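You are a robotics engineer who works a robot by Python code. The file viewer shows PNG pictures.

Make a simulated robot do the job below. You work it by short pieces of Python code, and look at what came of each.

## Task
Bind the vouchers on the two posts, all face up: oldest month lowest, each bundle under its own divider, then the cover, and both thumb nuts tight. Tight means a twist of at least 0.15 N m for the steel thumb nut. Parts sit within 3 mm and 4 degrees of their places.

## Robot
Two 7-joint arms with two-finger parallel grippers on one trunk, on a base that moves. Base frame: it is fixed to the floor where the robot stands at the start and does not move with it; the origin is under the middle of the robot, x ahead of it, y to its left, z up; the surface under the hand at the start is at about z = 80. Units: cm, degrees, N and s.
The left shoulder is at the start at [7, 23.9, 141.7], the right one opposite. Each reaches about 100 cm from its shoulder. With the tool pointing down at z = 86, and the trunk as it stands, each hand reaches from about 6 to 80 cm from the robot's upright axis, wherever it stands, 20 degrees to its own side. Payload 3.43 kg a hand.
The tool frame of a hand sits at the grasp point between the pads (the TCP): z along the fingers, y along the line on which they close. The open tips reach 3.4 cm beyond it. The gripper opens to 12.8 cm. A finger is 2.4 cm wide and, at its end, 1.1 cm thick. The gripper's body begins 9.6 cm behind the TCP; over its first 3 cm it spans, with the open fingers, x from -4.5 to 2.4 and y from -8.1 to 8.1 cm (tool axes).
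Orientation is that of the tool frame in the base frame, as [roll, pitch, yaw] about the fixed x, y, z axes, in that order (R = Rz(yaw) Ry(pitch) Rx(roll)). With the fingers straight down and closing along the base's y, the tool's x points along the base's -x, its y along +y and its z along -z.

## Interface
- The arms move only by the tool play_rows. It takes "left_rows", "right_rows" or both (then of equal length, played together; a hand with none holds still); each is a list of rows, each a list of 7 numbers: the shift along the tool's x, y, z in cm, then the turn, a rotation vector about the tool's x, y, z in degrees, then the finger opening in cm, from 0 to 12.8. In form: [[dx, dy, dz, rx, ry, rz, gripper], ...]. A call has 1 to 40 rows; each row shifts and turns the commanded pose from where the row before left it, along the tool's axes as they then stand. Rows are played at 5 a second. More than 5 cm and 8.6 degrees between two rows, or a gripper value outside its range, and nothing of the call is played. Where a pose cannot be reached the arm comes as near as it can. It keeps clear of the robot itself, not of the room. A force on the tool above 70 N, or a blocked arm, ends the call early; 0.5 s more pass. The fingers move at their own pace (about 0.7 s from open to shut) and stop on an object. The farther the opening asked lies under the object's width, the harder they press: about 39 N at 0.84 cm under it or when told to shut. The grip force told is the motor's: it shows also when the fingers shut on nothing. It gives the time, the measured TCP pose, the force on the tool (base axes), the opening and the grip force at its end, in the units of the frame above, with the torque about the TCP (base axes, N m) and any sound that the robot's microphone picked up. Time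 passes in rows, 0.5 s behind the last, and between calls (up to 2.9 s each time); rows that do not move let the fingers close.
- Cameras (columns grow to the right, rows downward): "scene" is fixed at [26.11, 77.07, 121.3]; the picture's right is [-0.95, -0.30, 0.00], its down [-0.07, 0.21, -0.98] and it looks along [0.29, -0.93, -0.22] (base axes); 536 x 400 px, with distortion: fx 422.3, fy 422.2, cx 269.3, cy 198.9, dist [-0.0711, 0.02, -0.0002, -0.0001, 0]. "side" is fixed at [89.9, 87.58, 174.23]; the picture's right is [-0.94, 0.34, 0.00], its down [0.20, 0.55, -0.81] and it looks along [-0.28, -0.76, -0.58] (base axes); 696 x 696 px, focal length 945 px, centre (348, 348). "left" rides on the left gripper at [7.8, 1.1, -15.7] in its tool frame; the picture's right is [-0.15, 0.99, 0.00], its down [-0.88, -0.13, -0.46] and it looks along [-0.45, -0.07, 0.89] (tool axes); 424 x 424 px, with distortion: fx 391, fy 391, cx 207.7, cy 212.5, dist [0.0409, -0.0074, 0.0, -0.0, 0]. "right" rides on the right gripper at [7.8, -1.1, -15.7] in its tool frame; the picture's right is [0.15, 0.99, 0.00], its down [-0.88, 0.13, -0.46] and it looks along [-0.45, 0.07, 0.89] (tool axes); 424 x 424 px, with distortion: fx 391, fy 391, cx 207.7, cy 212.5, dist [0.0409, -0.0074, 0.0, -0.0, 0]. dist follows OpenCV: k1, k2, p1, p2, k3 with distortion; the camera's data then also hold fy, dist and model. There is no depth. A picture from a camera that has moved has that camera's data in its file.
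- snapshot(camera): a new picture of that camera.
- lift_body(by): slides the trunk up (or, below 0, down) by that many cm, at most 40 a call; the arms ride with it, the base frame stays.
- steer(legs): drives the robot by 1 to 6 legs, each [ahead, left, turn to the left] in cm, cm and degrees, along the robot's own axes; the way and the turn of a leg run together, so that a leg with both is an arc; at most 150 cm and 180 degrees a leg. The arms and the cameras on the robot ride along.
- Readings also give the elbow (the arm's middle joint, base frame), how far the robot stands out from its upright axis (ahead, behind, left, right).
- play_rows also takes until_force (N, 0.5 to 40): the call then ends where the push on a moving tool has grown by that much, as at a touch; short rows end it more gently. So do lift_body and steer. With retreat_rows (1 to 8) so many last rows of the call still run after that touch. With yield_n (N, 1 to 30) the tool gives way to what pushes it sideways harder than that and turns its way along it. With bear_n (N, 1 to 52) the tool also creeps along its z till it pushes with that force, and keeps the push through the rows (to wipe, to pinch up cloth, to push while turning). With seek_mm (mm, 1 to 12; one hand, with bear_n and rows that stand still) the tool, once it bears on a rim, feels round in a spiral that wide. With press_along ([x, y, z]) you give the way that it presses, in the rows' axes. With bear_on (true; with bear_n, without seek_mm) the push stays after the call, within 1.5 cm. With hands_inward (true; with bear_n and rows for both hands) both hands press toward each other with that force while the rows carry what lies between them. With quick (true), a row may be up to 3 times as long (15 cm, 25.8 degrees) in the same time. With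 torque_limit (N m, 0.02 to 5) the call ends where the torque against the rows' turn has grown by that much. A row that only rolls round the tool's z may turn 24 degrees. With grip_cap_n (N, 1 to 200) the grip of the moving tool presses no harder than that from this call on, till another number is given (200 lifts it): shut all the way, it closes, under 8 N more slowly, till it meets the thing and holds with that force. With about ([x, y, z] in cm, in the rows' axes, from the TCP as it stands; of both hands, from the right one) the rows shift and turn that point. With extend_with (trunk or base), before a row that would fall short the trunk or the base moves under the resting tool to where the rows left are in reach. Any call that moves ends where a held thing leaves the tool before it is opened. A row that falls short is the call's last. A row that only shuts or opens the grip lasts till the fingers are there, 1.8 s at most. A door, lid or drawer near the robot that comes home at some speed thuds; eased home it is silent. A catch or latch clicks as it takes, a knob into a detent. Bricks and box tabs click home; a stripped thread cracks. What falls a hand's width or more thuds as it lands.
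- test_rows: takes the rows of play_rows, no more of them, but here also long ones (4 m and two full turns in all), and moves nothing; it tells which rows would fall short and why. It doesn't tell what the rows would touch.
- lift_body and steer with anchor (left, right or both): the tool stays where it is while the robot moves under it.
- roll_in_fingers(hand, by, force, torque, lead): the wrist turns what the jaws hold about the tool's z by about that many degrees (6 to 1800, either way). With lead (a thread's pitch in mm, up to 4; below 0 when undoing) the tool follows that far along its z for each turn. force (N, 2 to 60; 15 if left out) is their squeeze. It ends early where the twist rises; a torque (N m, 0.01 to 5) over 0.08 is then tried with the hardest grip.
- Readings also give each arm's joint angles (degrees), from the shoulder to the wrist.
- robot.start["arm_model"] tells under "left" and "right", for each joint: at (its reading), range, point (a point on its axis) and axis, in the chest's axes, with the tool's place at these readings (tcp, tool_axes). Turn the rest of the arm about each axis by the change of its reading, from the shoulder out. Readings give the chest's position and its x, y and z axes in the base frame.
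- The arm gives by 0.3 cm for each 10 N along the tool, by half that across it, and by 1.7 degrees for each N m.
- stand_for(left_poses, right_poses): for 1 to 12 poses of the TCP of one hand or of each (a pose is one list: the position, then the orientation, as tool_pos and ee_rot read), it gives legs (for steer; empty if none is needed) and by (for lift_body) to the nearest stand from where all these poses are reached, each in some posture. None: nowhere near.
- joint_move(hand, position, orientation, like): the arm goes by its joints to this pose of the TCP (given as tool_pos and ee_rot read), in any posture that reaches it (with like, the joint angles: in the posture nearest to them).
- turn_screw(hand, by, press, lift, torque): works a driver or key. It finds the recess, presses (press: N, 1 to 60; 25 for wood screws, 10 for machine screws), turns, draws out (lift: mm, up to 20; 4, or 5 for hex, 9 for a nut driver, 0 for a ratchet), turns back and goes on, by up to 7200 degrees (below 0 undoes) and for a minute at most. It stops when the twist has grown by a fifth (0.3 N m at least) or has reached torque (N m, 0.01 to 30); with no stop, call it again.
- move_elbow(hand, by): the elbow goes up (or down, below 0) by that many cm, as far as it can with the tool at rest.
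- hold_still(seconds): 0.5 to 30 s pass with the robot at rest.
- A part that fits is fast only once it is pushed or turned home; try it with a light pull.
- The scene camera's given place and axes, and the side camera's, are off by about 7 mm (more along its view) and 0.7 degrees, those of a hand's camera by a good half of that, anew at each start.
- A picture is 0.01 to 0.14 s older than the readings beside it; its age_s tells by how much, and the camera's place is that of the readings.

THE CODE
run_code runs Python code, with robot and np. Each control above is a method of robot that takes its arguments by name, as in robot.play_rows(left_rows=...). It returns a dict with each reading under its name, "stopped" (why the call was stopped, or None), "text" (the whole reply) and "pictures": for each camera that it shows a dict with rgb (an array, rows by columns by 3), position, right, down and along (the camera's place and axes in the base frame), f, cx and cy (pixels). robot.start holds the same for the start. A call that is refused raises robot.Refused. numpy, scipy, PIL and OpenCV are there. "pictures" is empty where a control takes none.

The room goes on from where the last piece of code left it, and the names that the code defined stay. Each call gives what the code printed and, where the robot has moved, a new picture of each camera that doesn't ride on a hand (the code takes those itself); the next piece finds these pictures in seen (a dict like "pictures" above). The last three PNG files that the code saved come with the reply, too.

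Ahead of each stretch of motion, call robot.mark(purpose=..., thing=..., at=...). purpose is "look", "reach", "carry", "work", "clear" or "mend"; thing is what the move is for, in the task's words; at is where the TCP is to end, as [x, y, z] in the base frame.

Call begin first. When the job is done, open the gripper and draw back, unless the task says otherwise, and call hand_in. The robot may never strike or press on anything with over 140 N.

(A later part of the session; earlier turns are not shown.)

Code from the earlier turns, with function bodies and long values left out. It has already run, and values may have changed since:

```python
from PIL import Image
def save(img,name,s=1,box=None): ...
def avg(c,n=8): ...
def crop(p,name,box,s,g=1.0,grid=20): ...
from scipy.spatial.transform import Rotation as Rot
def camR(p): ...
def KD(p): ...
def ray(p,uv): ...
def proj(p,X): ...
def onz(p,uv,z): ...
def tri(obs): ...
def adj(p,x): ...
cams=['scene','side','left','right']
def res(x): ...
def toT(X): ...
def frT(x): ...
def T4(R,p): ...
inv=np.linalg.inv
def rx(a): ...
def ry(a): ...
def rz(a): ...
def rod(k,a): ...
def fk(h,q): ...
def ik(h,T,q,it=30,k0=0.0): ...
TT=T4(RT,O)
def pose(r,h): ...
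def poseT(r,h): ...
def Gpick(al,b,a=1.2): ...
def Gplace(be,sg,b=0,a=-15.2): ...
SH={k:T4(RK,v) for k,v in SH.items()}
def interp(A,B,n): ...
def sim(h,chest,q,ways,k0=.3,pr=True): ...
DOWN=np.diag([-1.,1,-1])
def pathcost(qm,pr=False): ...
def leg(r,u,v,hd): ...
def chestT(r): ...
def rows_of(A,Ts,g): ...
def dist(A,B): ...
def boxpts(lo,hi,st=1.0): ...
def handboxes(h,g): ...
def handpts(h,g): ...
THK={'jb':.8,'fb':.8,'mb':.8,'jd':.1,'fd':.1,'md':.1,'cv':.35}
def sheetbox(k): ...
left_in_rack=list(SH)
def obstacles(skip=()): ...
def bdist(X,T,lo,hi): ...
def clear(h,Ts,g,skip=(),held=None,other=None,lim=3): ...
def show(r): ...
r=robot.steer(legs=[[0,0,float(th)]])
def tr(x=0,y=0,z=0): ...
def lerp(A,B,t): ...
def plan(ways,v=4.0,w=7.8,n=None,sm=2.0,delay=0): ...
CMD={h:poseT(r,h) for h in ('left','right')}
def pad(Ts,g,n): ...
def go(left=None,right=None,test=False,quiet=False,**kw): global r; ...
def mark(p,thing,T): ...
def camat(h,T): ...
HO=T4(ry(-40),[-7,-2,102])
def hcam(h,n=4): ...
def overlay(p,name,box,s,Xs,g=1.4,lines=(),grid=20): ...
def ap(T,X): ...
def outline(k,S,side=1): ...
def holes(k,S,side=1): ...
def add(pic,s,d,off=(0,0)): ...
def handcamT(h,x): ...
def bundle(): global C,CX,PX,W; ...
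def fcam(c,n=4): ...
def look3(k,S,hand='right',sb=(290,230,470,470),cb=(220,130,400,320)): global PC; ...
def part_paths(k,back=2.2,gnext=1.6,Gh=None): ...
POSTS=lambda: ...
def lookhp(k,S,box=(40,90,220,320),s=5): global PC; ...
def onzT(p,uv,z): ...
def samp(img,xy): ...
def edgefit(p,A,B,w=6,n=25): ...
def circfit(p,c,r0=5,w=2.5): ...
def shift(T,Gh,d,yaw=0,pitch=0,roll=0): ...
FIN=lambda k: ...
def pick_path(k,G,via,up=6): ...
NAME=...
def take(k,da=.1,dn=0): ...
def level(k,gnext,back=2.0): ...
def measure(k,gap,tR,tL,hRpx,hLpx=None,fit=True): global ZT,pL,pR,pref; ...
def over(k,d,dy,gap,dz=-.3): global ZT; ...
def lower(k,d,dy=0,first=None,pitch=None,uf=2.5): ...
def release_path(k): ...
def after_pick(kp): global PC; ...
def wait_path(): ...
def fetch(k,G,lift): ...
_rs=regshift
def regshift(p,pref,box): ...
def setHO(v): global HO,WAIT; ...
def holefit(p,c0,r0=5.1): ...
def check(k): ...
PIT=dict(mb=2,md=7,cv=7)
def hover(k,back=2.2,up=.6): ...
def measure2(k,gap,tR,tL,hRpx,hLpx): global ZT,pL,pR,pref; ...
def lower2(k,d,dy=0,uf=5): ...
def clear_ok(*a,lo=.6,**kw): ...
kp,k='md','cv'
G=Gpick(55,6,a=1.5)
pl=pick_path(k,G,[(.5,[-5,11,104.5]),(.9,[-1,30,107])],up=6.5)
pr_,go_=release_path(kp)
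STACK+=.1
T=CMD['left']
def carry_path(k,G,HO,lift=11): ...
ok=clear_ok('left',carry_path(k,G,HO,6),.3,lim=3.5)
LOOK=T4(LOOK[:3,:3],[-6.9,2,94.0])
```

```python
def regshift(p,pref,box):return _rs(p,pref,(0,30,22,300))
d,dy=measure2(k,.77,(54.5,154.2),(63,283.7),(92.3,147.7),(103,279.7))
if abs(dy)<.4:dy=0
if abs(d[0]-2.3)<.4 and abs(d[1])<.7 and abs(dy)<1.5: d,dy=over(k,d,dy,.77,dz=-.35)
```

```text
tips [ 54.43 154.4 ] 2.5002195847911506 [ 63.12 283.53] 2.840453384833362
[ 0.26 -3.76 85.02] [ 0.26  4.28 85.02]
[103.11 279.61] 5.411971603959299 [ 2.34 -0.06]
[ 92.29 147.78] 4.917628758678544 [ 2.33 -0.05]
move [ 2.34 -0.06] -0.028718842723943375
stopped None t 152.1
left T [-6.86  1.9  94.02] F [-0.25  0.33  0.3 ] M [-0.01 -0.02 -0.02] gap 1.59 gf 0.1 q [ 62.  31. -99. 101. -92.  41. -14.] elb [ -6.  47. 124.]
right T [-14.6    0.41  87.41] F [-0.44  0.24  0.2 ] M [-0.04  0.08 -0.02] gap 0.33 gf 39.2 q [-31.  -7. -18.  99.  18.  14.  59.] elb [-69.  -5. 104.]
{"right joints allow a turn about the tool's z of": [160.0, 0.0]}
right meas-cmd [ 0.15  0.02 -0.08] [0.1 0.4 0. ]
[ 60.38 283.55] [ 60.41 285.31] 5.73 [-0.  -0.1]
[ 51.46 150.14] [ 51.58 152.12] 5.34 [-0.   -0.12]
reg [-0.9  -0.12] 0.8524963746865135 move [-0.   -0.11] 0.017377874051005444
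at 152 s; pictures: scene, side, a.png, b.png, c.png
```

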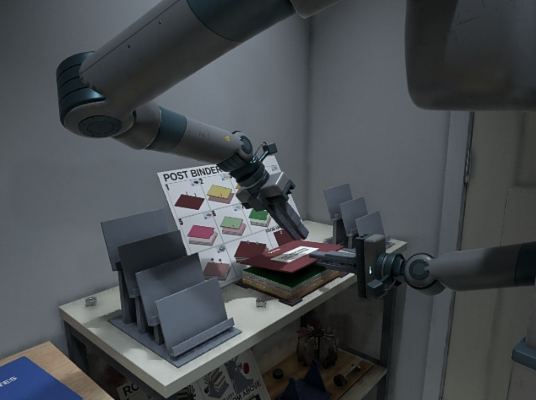

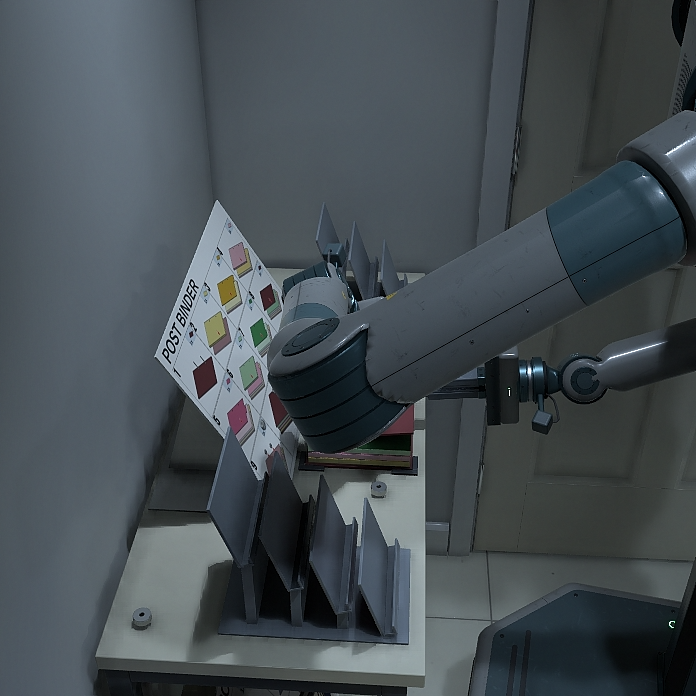

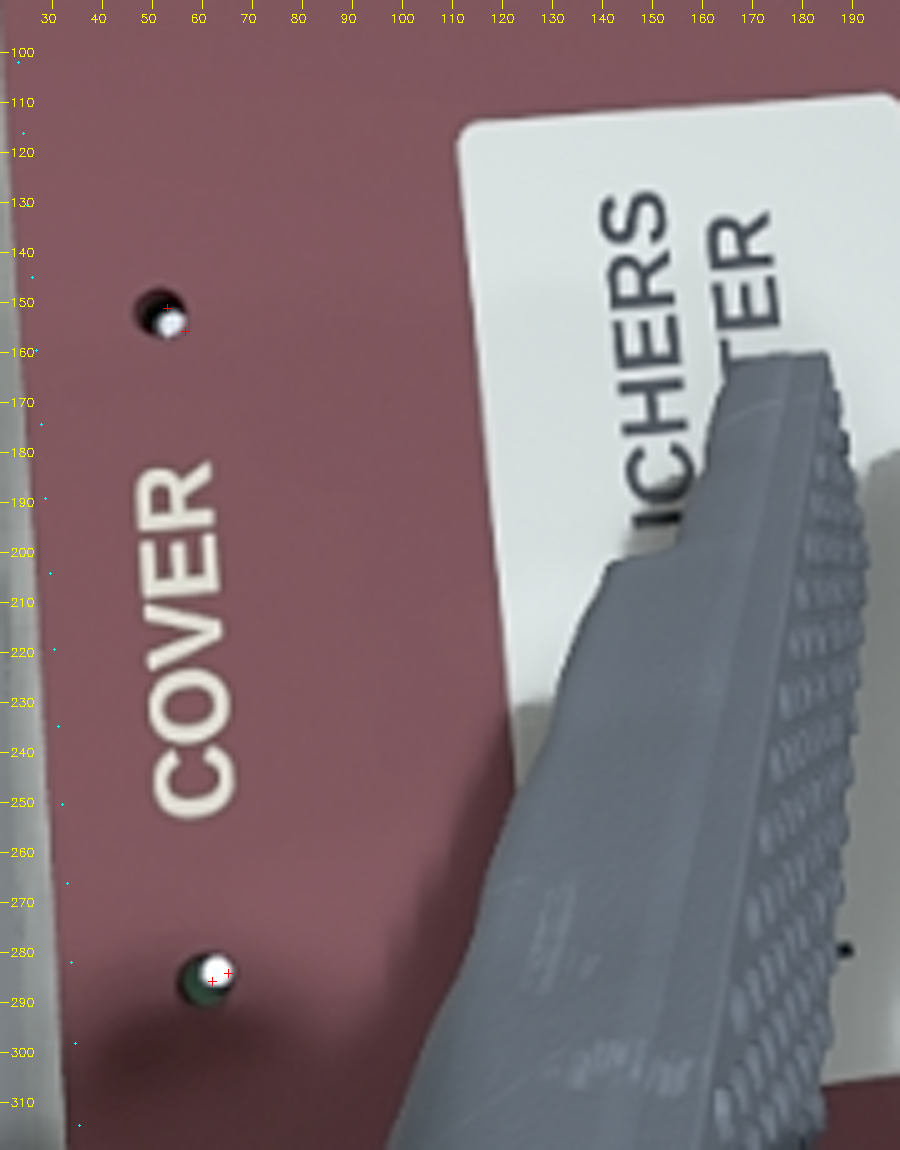

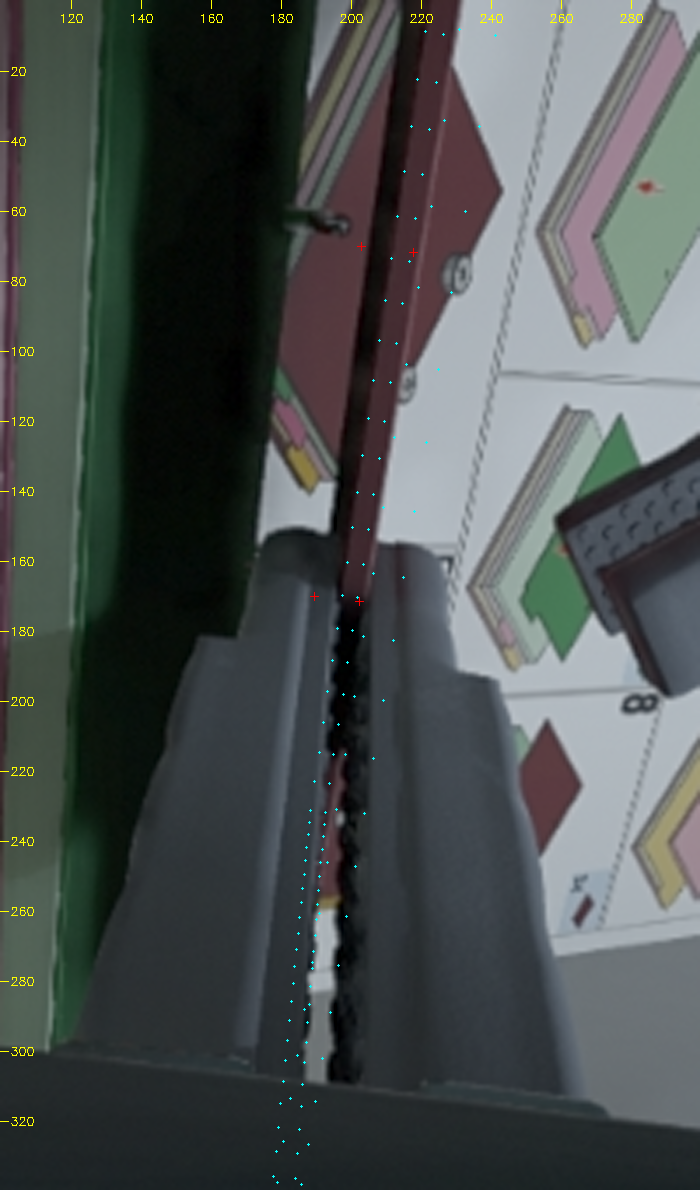

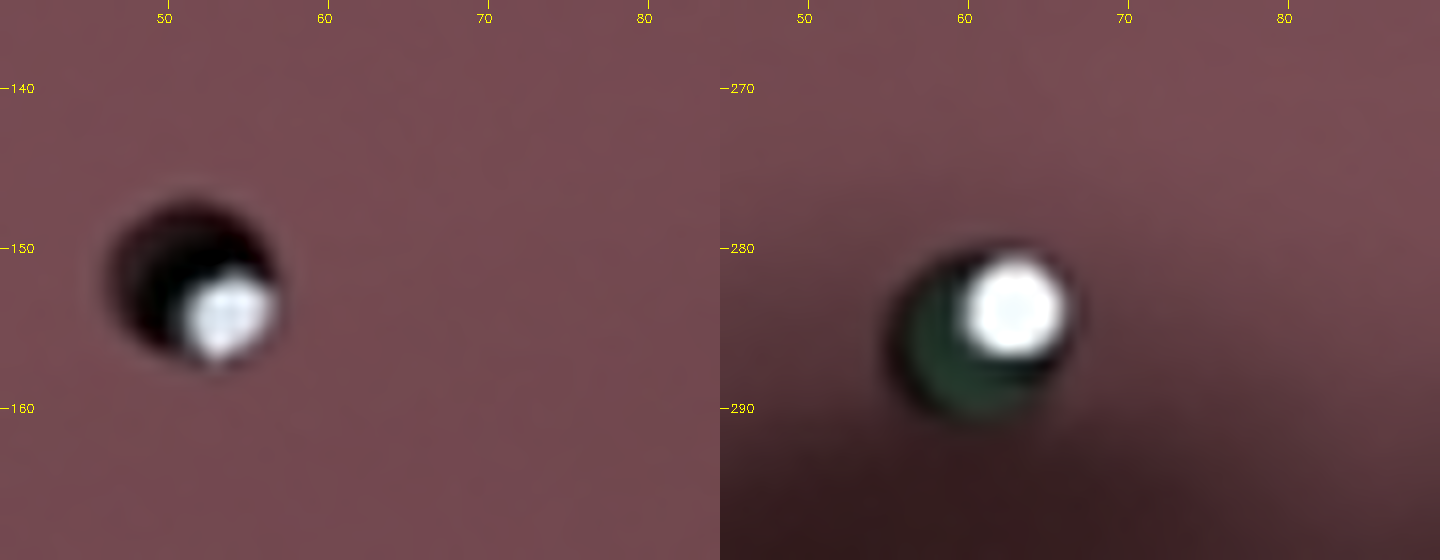

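```python
lower2(k,[-.06,-.09])
```

```text
total 1.6625301739047842 ztcp 85.82539677511001
stopped None t 153.9
left T [-6.85  1.9  94.01] F [-0.14  0.81 -0.3 ] M [0. 0. 0.] gap 1.59 gf 0.0 q [ 62.  31. -99. 101. -92.  41. -14.] elb [ -6.  47. 124.]
right T [-14.77   0.35  85.79] F [ 0.72  1.09 -0.4 ] M [-0.03  0.01  0.02] gap 0.33 gf 38.6 q [-30.  -6. -18.  96.  18.  17.  59.] elb [-68.  -5. 103.]
{"right joints allow a turn about the tool's z of": [150.0, -10.0]}
right meas-cmd [ 0.05  0.04 -0.04] [0.1 0.3 0. ]
at 154 s; pictures: scene, side, a.png, b.png, c.png
```

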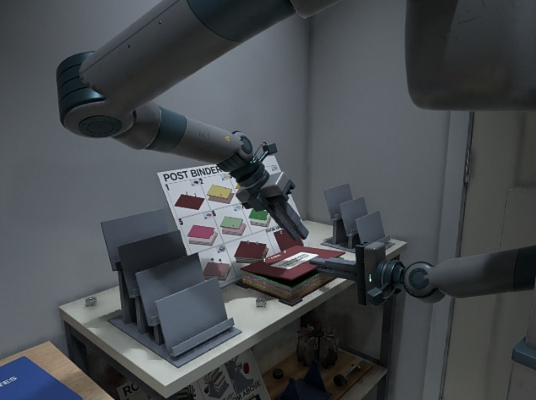

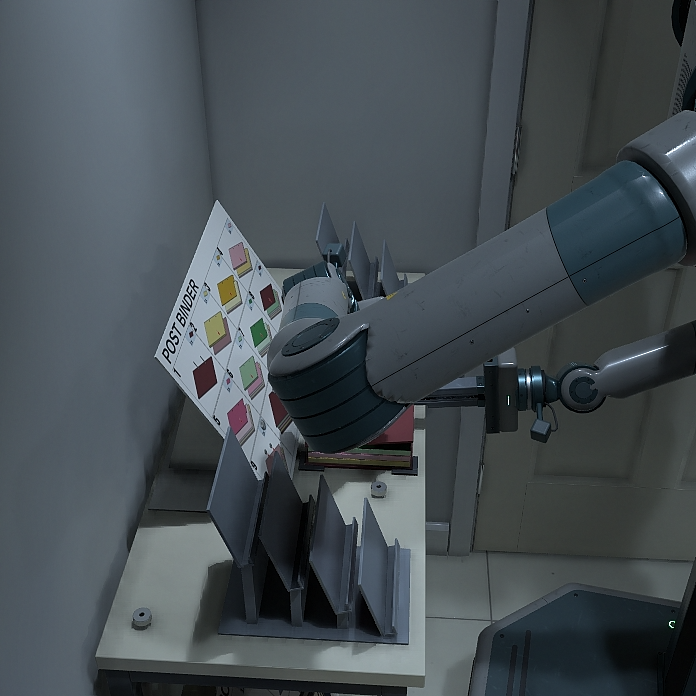

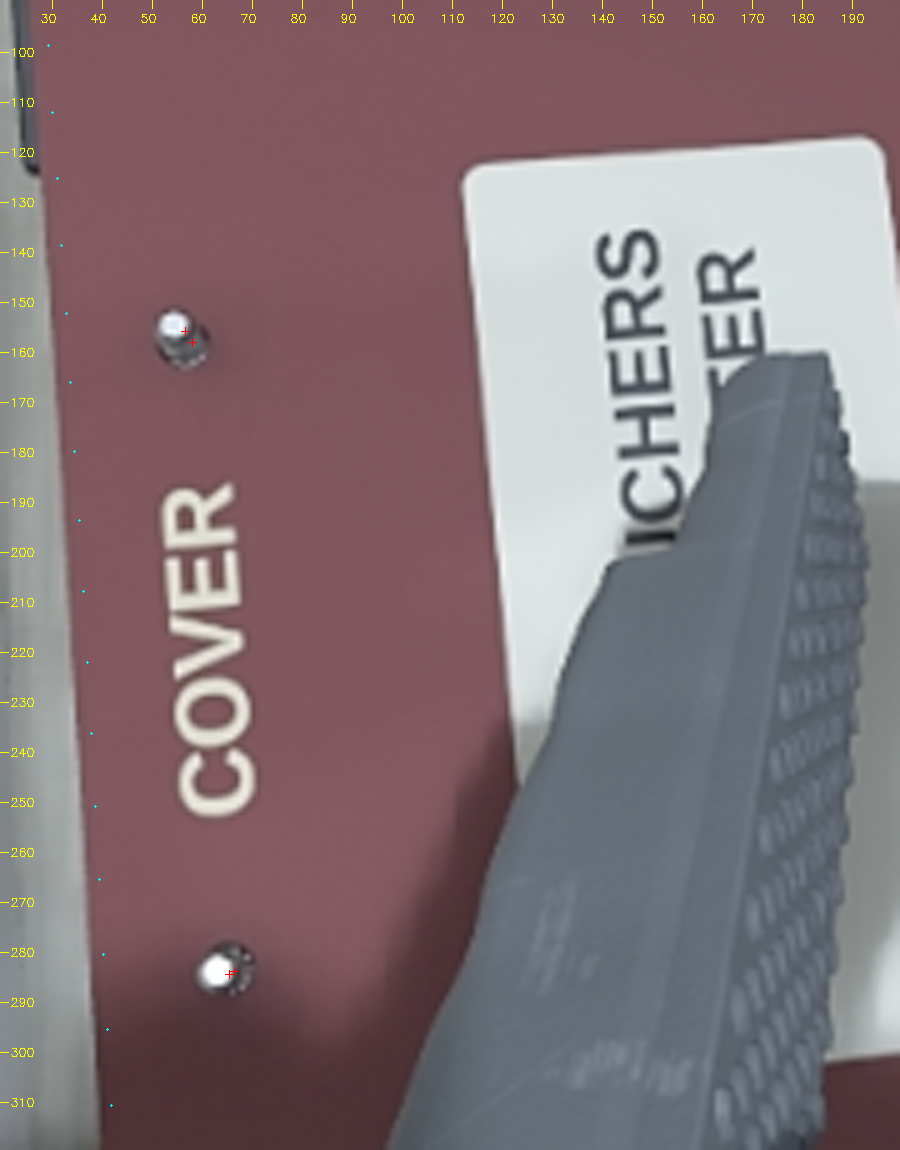

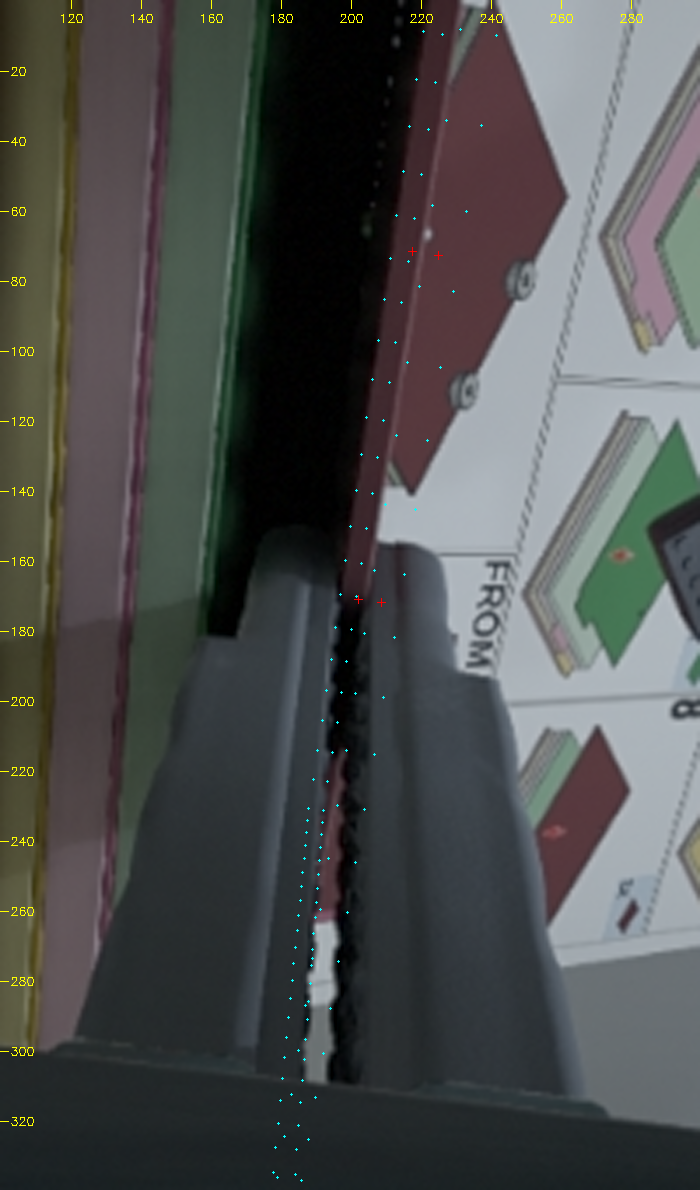

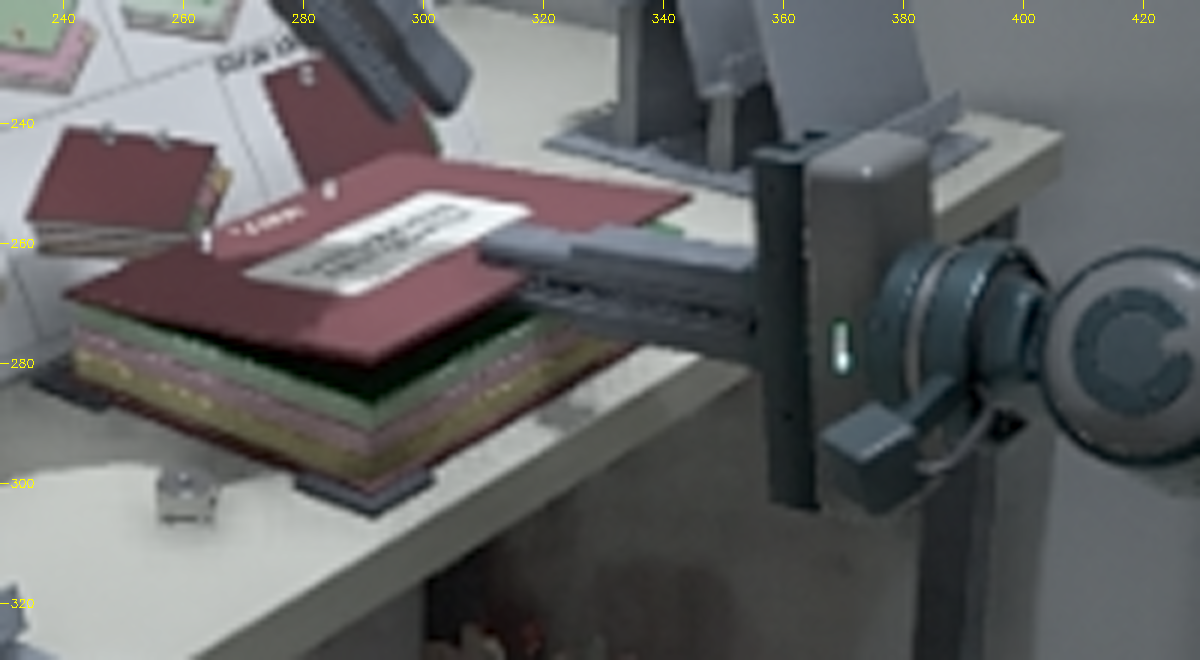

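```python
import inspect
PC={c:fcam(c) for c in cams}
crop(PC['side'],'a.png',(0,0,696,696),1.5,1.2,50)
crop(PC['scene'],'b.png',(0,0,536,400),2,1.3,50)
crop(PC['left'],'c.png',(0,0,424,424),2,1.3,50)
for c in cams: print(c,[proj(PC[c],frT(np.array(X))).round(1) for X in ([-9.27,15.86,81],[18.54,39.94,81])])
```

```text
scene [array([[260.7, 300.8]]), array([[ 90.8, 299.4]])]
side [array([[378.3, 487.3]]), array([[141.3, 614.8]])]
left [array([[222. , 431.1]]), array([[-256. , 1047.4]])]
right [array([[ 158.1, -227.4]]), array([[ 272.2, -490.6]])]
at 154 s; pictures: a.png, b.png, c.png
```

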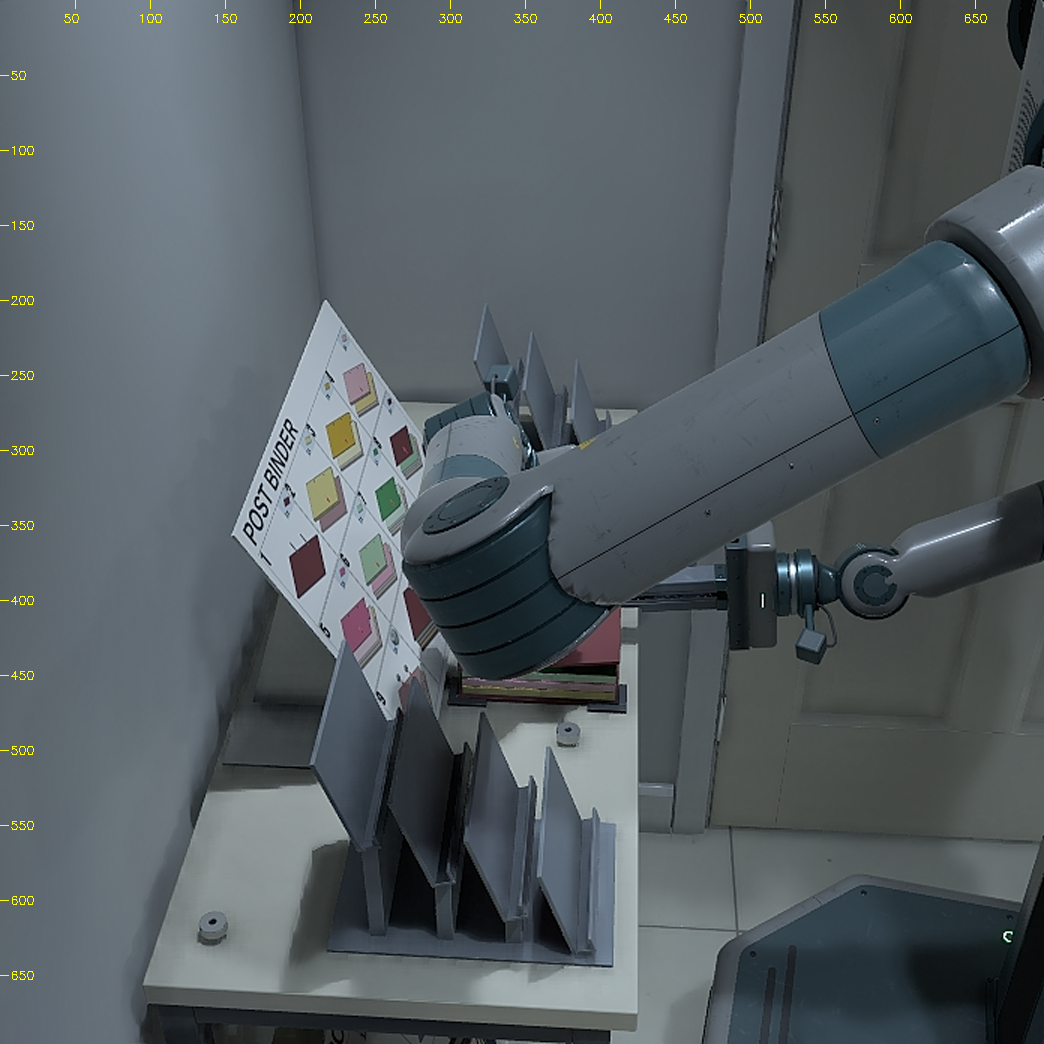

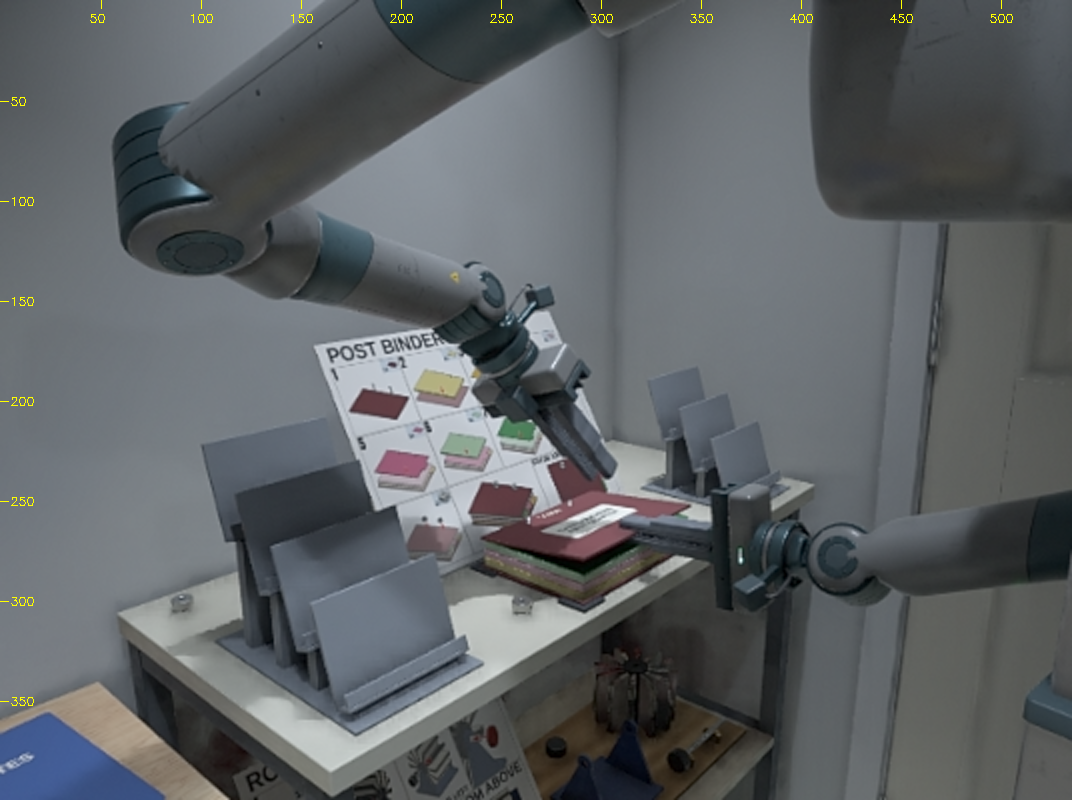

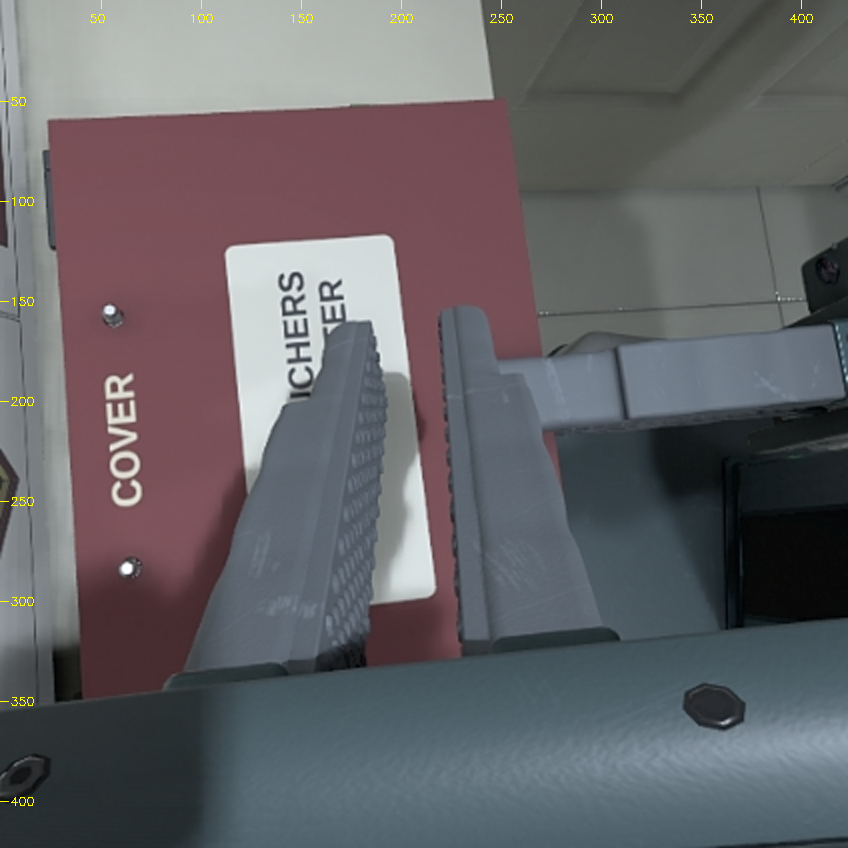

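```python
P8={c:fcam(c,10) for c in ('side','scene')}
a=crop(P8['side'],'a.png',(360,472,396,506),14,1.2,10);b=crop(P8['side'],'a.png',(124,600,160,634),14,1.2,10)
c=crop(P8['scene'],'a.png',(243,285,279,319),14,1.2,10);d=crop(P8['scene'],'a.png',(73,284,109,318),14,1.2,10)
Image.fromarray(np.vstack([np.hstack([a,b]),np.hstack([c,d])])).save('a.png')
crop(P8['scene'],'b.png',(190,220,300,295),9,1.2)
N1=np.array([-9.27,15.86]);N2=np.array([18.54,39.94])
RN1=rz(90)@DOWN if rz(90).shape==(3,3) else rz(90)[:3,:3]@DOWN
H1=T4(RN1,[*N1,86.5])
pl=plan([CMD['left'],T4(RN1,[-9.0,14.5,91.5]),H1],v=[2.2,1.6])
pr_,go_=release_path('cv')
print(len(pl),len(pr_))
clear('left',pl,4.0,other=(pr_,1.2))
for T in pl: print((T@np.array([0,0,3.4,1]))[:3].round(1))
go(left=(pl,np.linspace(1.9,4.0,len(pl))),right=(pr_,go_),test=True)
```

```text
12 7
left clearance {}
[-7.8  0.7 91.2]
[-8.   2.3 90.8]
[-8.2  4.5 90.2]
[-8.4  6.7 89.7]
[-8.6  9.  89.2]
[-8.8 11.2 88.7]
[-8.9 13.3 88.2]
[-9.  14.6 87.2]
[-9.1 15.1 85.9]
[-9.2 15.5 84.5]
[-9.2 15.8 83.5]
[-9.3 15.9 83.1]
12 rows: every row is in reach
at 154 s; pictures: scene, side, a.png, b.png
```

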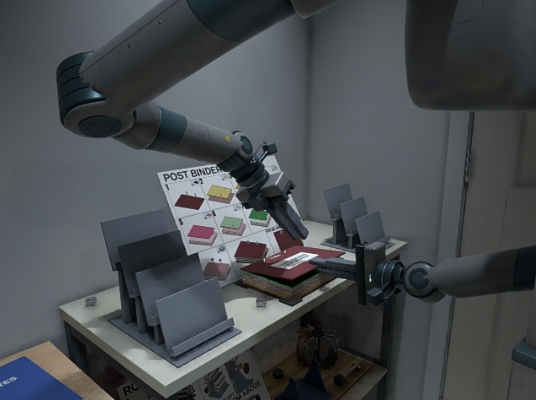

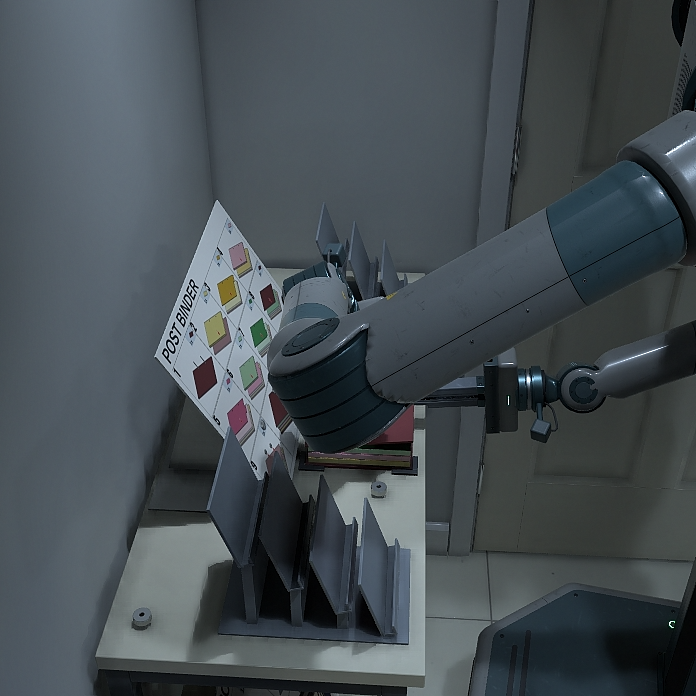

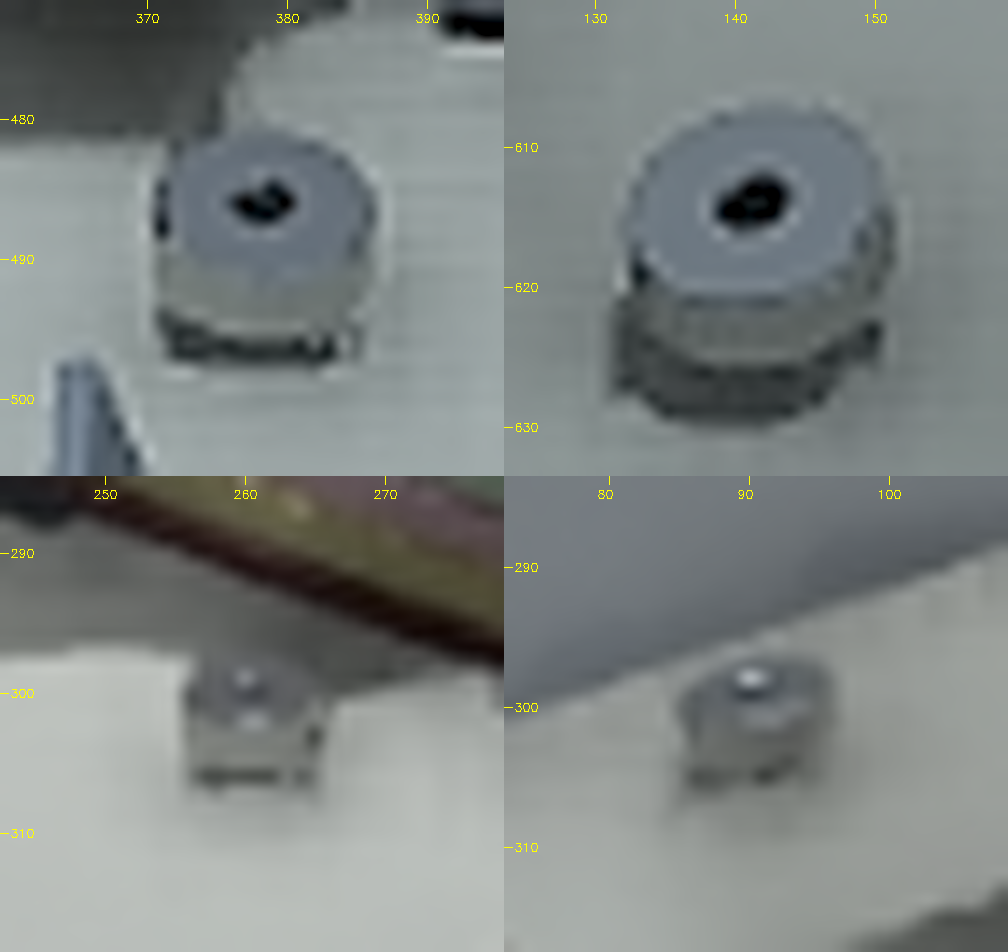

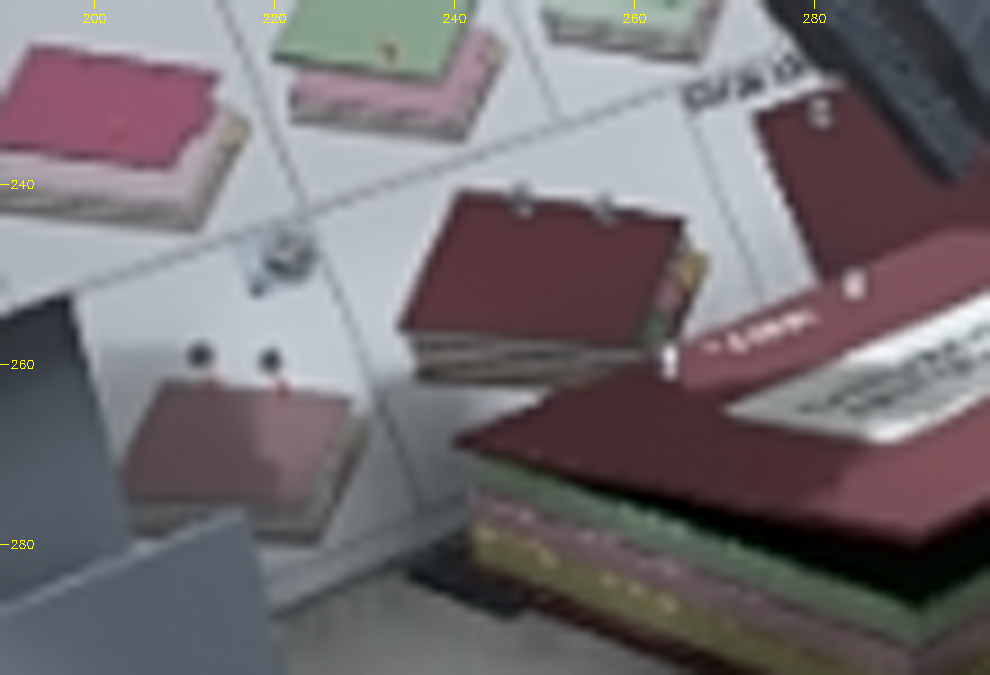

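```python
show(r)
print([k for k in r.keys()])
def chestT(r):
    ks=[k for k in r if 'chest' in k];return {k:r[k] for k in ks}
print(chestT(r))
```

```text
stopped None t 153.9
left T [-6.85  1.9  94.01] F [-0.14  0.81 -0.3 ] M [0. 0. 0.] gap 1.59 gf 0.0 q [ 62.  31. -99. 101. -92.  41. -14.] elb [ -6.  47. 124.]
right T [-14.77   0.35  85.79] F [ 0.72  1.09 -0.4 ] M [-0.03  0.01  0.02] gap 0.33 gf 38.6 q [-30.  -6. -18.  96.  18.  17.  59.] elb [-68.  -5. 103.]
{"right joints allow a turn about the tool's z of": [150.0, -10.0]}
['stopped', 'text', 'time_s', 'left_tool_pos', 'left_ee_rot', 'left_ft_force', 'left_torque', 'left_finger_gap', 'left_gripper_force', 'left_joint angles', 'left_elbow', 'right_tool_pos', 'right_ee_rot', 'right_ft_force', 'right_torque', 'right_finger_gap', 'right_gripper_force', 'right_joint angles', 'right_elbow', "right joints allow a turn about the tool's z of", 'trunk travel left (down, up)', 'robot x, y, heading', 'stands out', 'chest position', 'chest axes', 'pictures']
{'chest position': [10.28, 12.61, 141.62], 'chest axes': [[0.8321, -0.5546, -0.0023], [0.5546, 0.8321, -0.0007], [0.0023, -0.0007, 1.0]]}
at 154 s; pictures: none, as the robot has not moved
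```

```python
CH=inv(TT)@T4(np.array(r['chest axes']).T,r['chest position'])
A=CMD['right'];B=tr(-3.6)@A;C=tr(-9.5,0,0)@A
sim('right',CH,r['right_joint angles'],[('B',B),('C',C)])
sim('left',CH,r['left_joint angles'],[('w',pl[6]),('H1',H1)])
pr_=[A]+plan([A,B,C],v=[.9,1.3],sm=1.5)
print(len(pr_),[T[0,3].round(1) for T in pr_])
go(left=(pl,np.linspace(1.9,4.0,len(pl))),right=(pr_,1.2),test=True)
```

```text
B [-29.   5. -30.  97.  49.  26.  35.] err 0.00 elb [-70. -12. 103.] minv -12 wr [-42.   0.  88.]
C [-26.  18. -49.  99.  68.  46.  24.] err 0.00 elb [-69. -21. 103.] minv -21 wr [-48.   0.  88.]
w [  61.   32.  -98.  114. -121.   77.    7.] err 0.00 elb [ -7.  48. 123.] minv 48 wr [ -8.  15. 115.]
H1 [  57.   32. -101.  110. -127.   75.    6.] err 0.00 elb [ -8.  48. 121.] minv 48 wr [ -9.  16. 110.]
12 [np.float64(-14.8), np.float64(-15.1), np.float64(-15.8), np.float64(-16.6), np.float64(-17.4), np.float64(-18.3), np.float64(-19.3), np.float64(-20.5), np.float64(-21.7), np.float64(-22.9), np.float64(-23.9), np.float64(-24.3)]
12 rows: every row is in reach
at 154 s; pictures: scene, side
```

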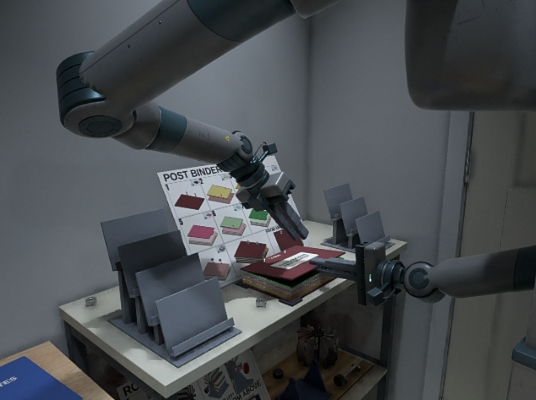

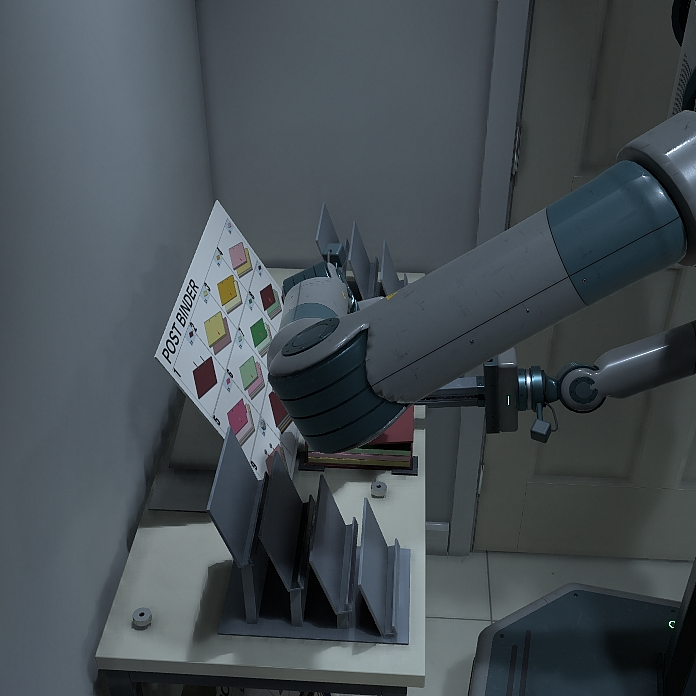

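```python
pr_=[A]+plan([A,B,C],v=[.9,2.2],sm=1.3)
mark('clear','cover',C)
go(right=(pr_,1.2))
PCV={c:fcam(c) for c in cams}
if r['stopped'] is None:
    mark('reach','thumb nut',H1)
    go(left=(pl,np.linspace(1.9,4.0,len(pl))))
PC={c:fcam(c) for c in cams}
a=crop(PCV['left'],'a.png',(0,30,300,370),2,1.3,50);b=crop(PC['right'],'a.png',(130,0,280,170),4,1.3,50);Image.fromarray(np.hstack([a,b])).save('a.png')
crop(PC['scene'],'b.png',(225,220,375,320),7,1.4)
overlay(PC['left'],'c.png',(100,40,320,260),5,[[*N1,81.25]])
```

```text
stopped None t 156.9
left T [-6.83  1.88 94.05] F [0.33 0.25 0.7 ] M [-0.01 -0.02  0.  ] gap 1.59 gf 0.0 q [ 62.  31. -99. 101. -92.  41. -14.] elb [ -6.  47. 124.]
right T [-24.37   0.37  85.89] F [ 0.7  -0.35  0.1 ] M [ 0.01  0.   -0.01] gap 1.21 gf 0.0 q [-39.  -0. -22.  99.  22.  25.  57.] elb [-75.  -8. 107.]
{"right joints allow a turn about the tool's z of": [150.0, 0.0]}
right meas-cmd [-0.06  0.07  0.06] [ 0.   0.4 -0. ]
stopped None t 159.8
left T [-9.19 15.86 86.5 ] F [ 0.92 -0.36 -0.5 ] M [0.01 0.01 0.  ] gap 3.97 gf 0.1 q [  67.   29. -115.  111. -124.   66.   13.] elb [ -5.  46. 125.]
right T [-24.39   0.37  85.9 ] F [ 0.32 -0.73  0.4 ] M [ 0.01 -0.03  0.01] gap 1.21 gf 0.1 q [-39.  -0. -22.  99.  22.  25.  57.] elb [-75.  -8. 107.]
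{"left joints allow a turn about the tool's z of": [200.0, -210.0]}
left meas-cmd [ 0.08 -0.    0.  ] [-0.1  0.1 -0. ]
at 160 s; pictures: scene, side, a.png, b.png, c.png
```

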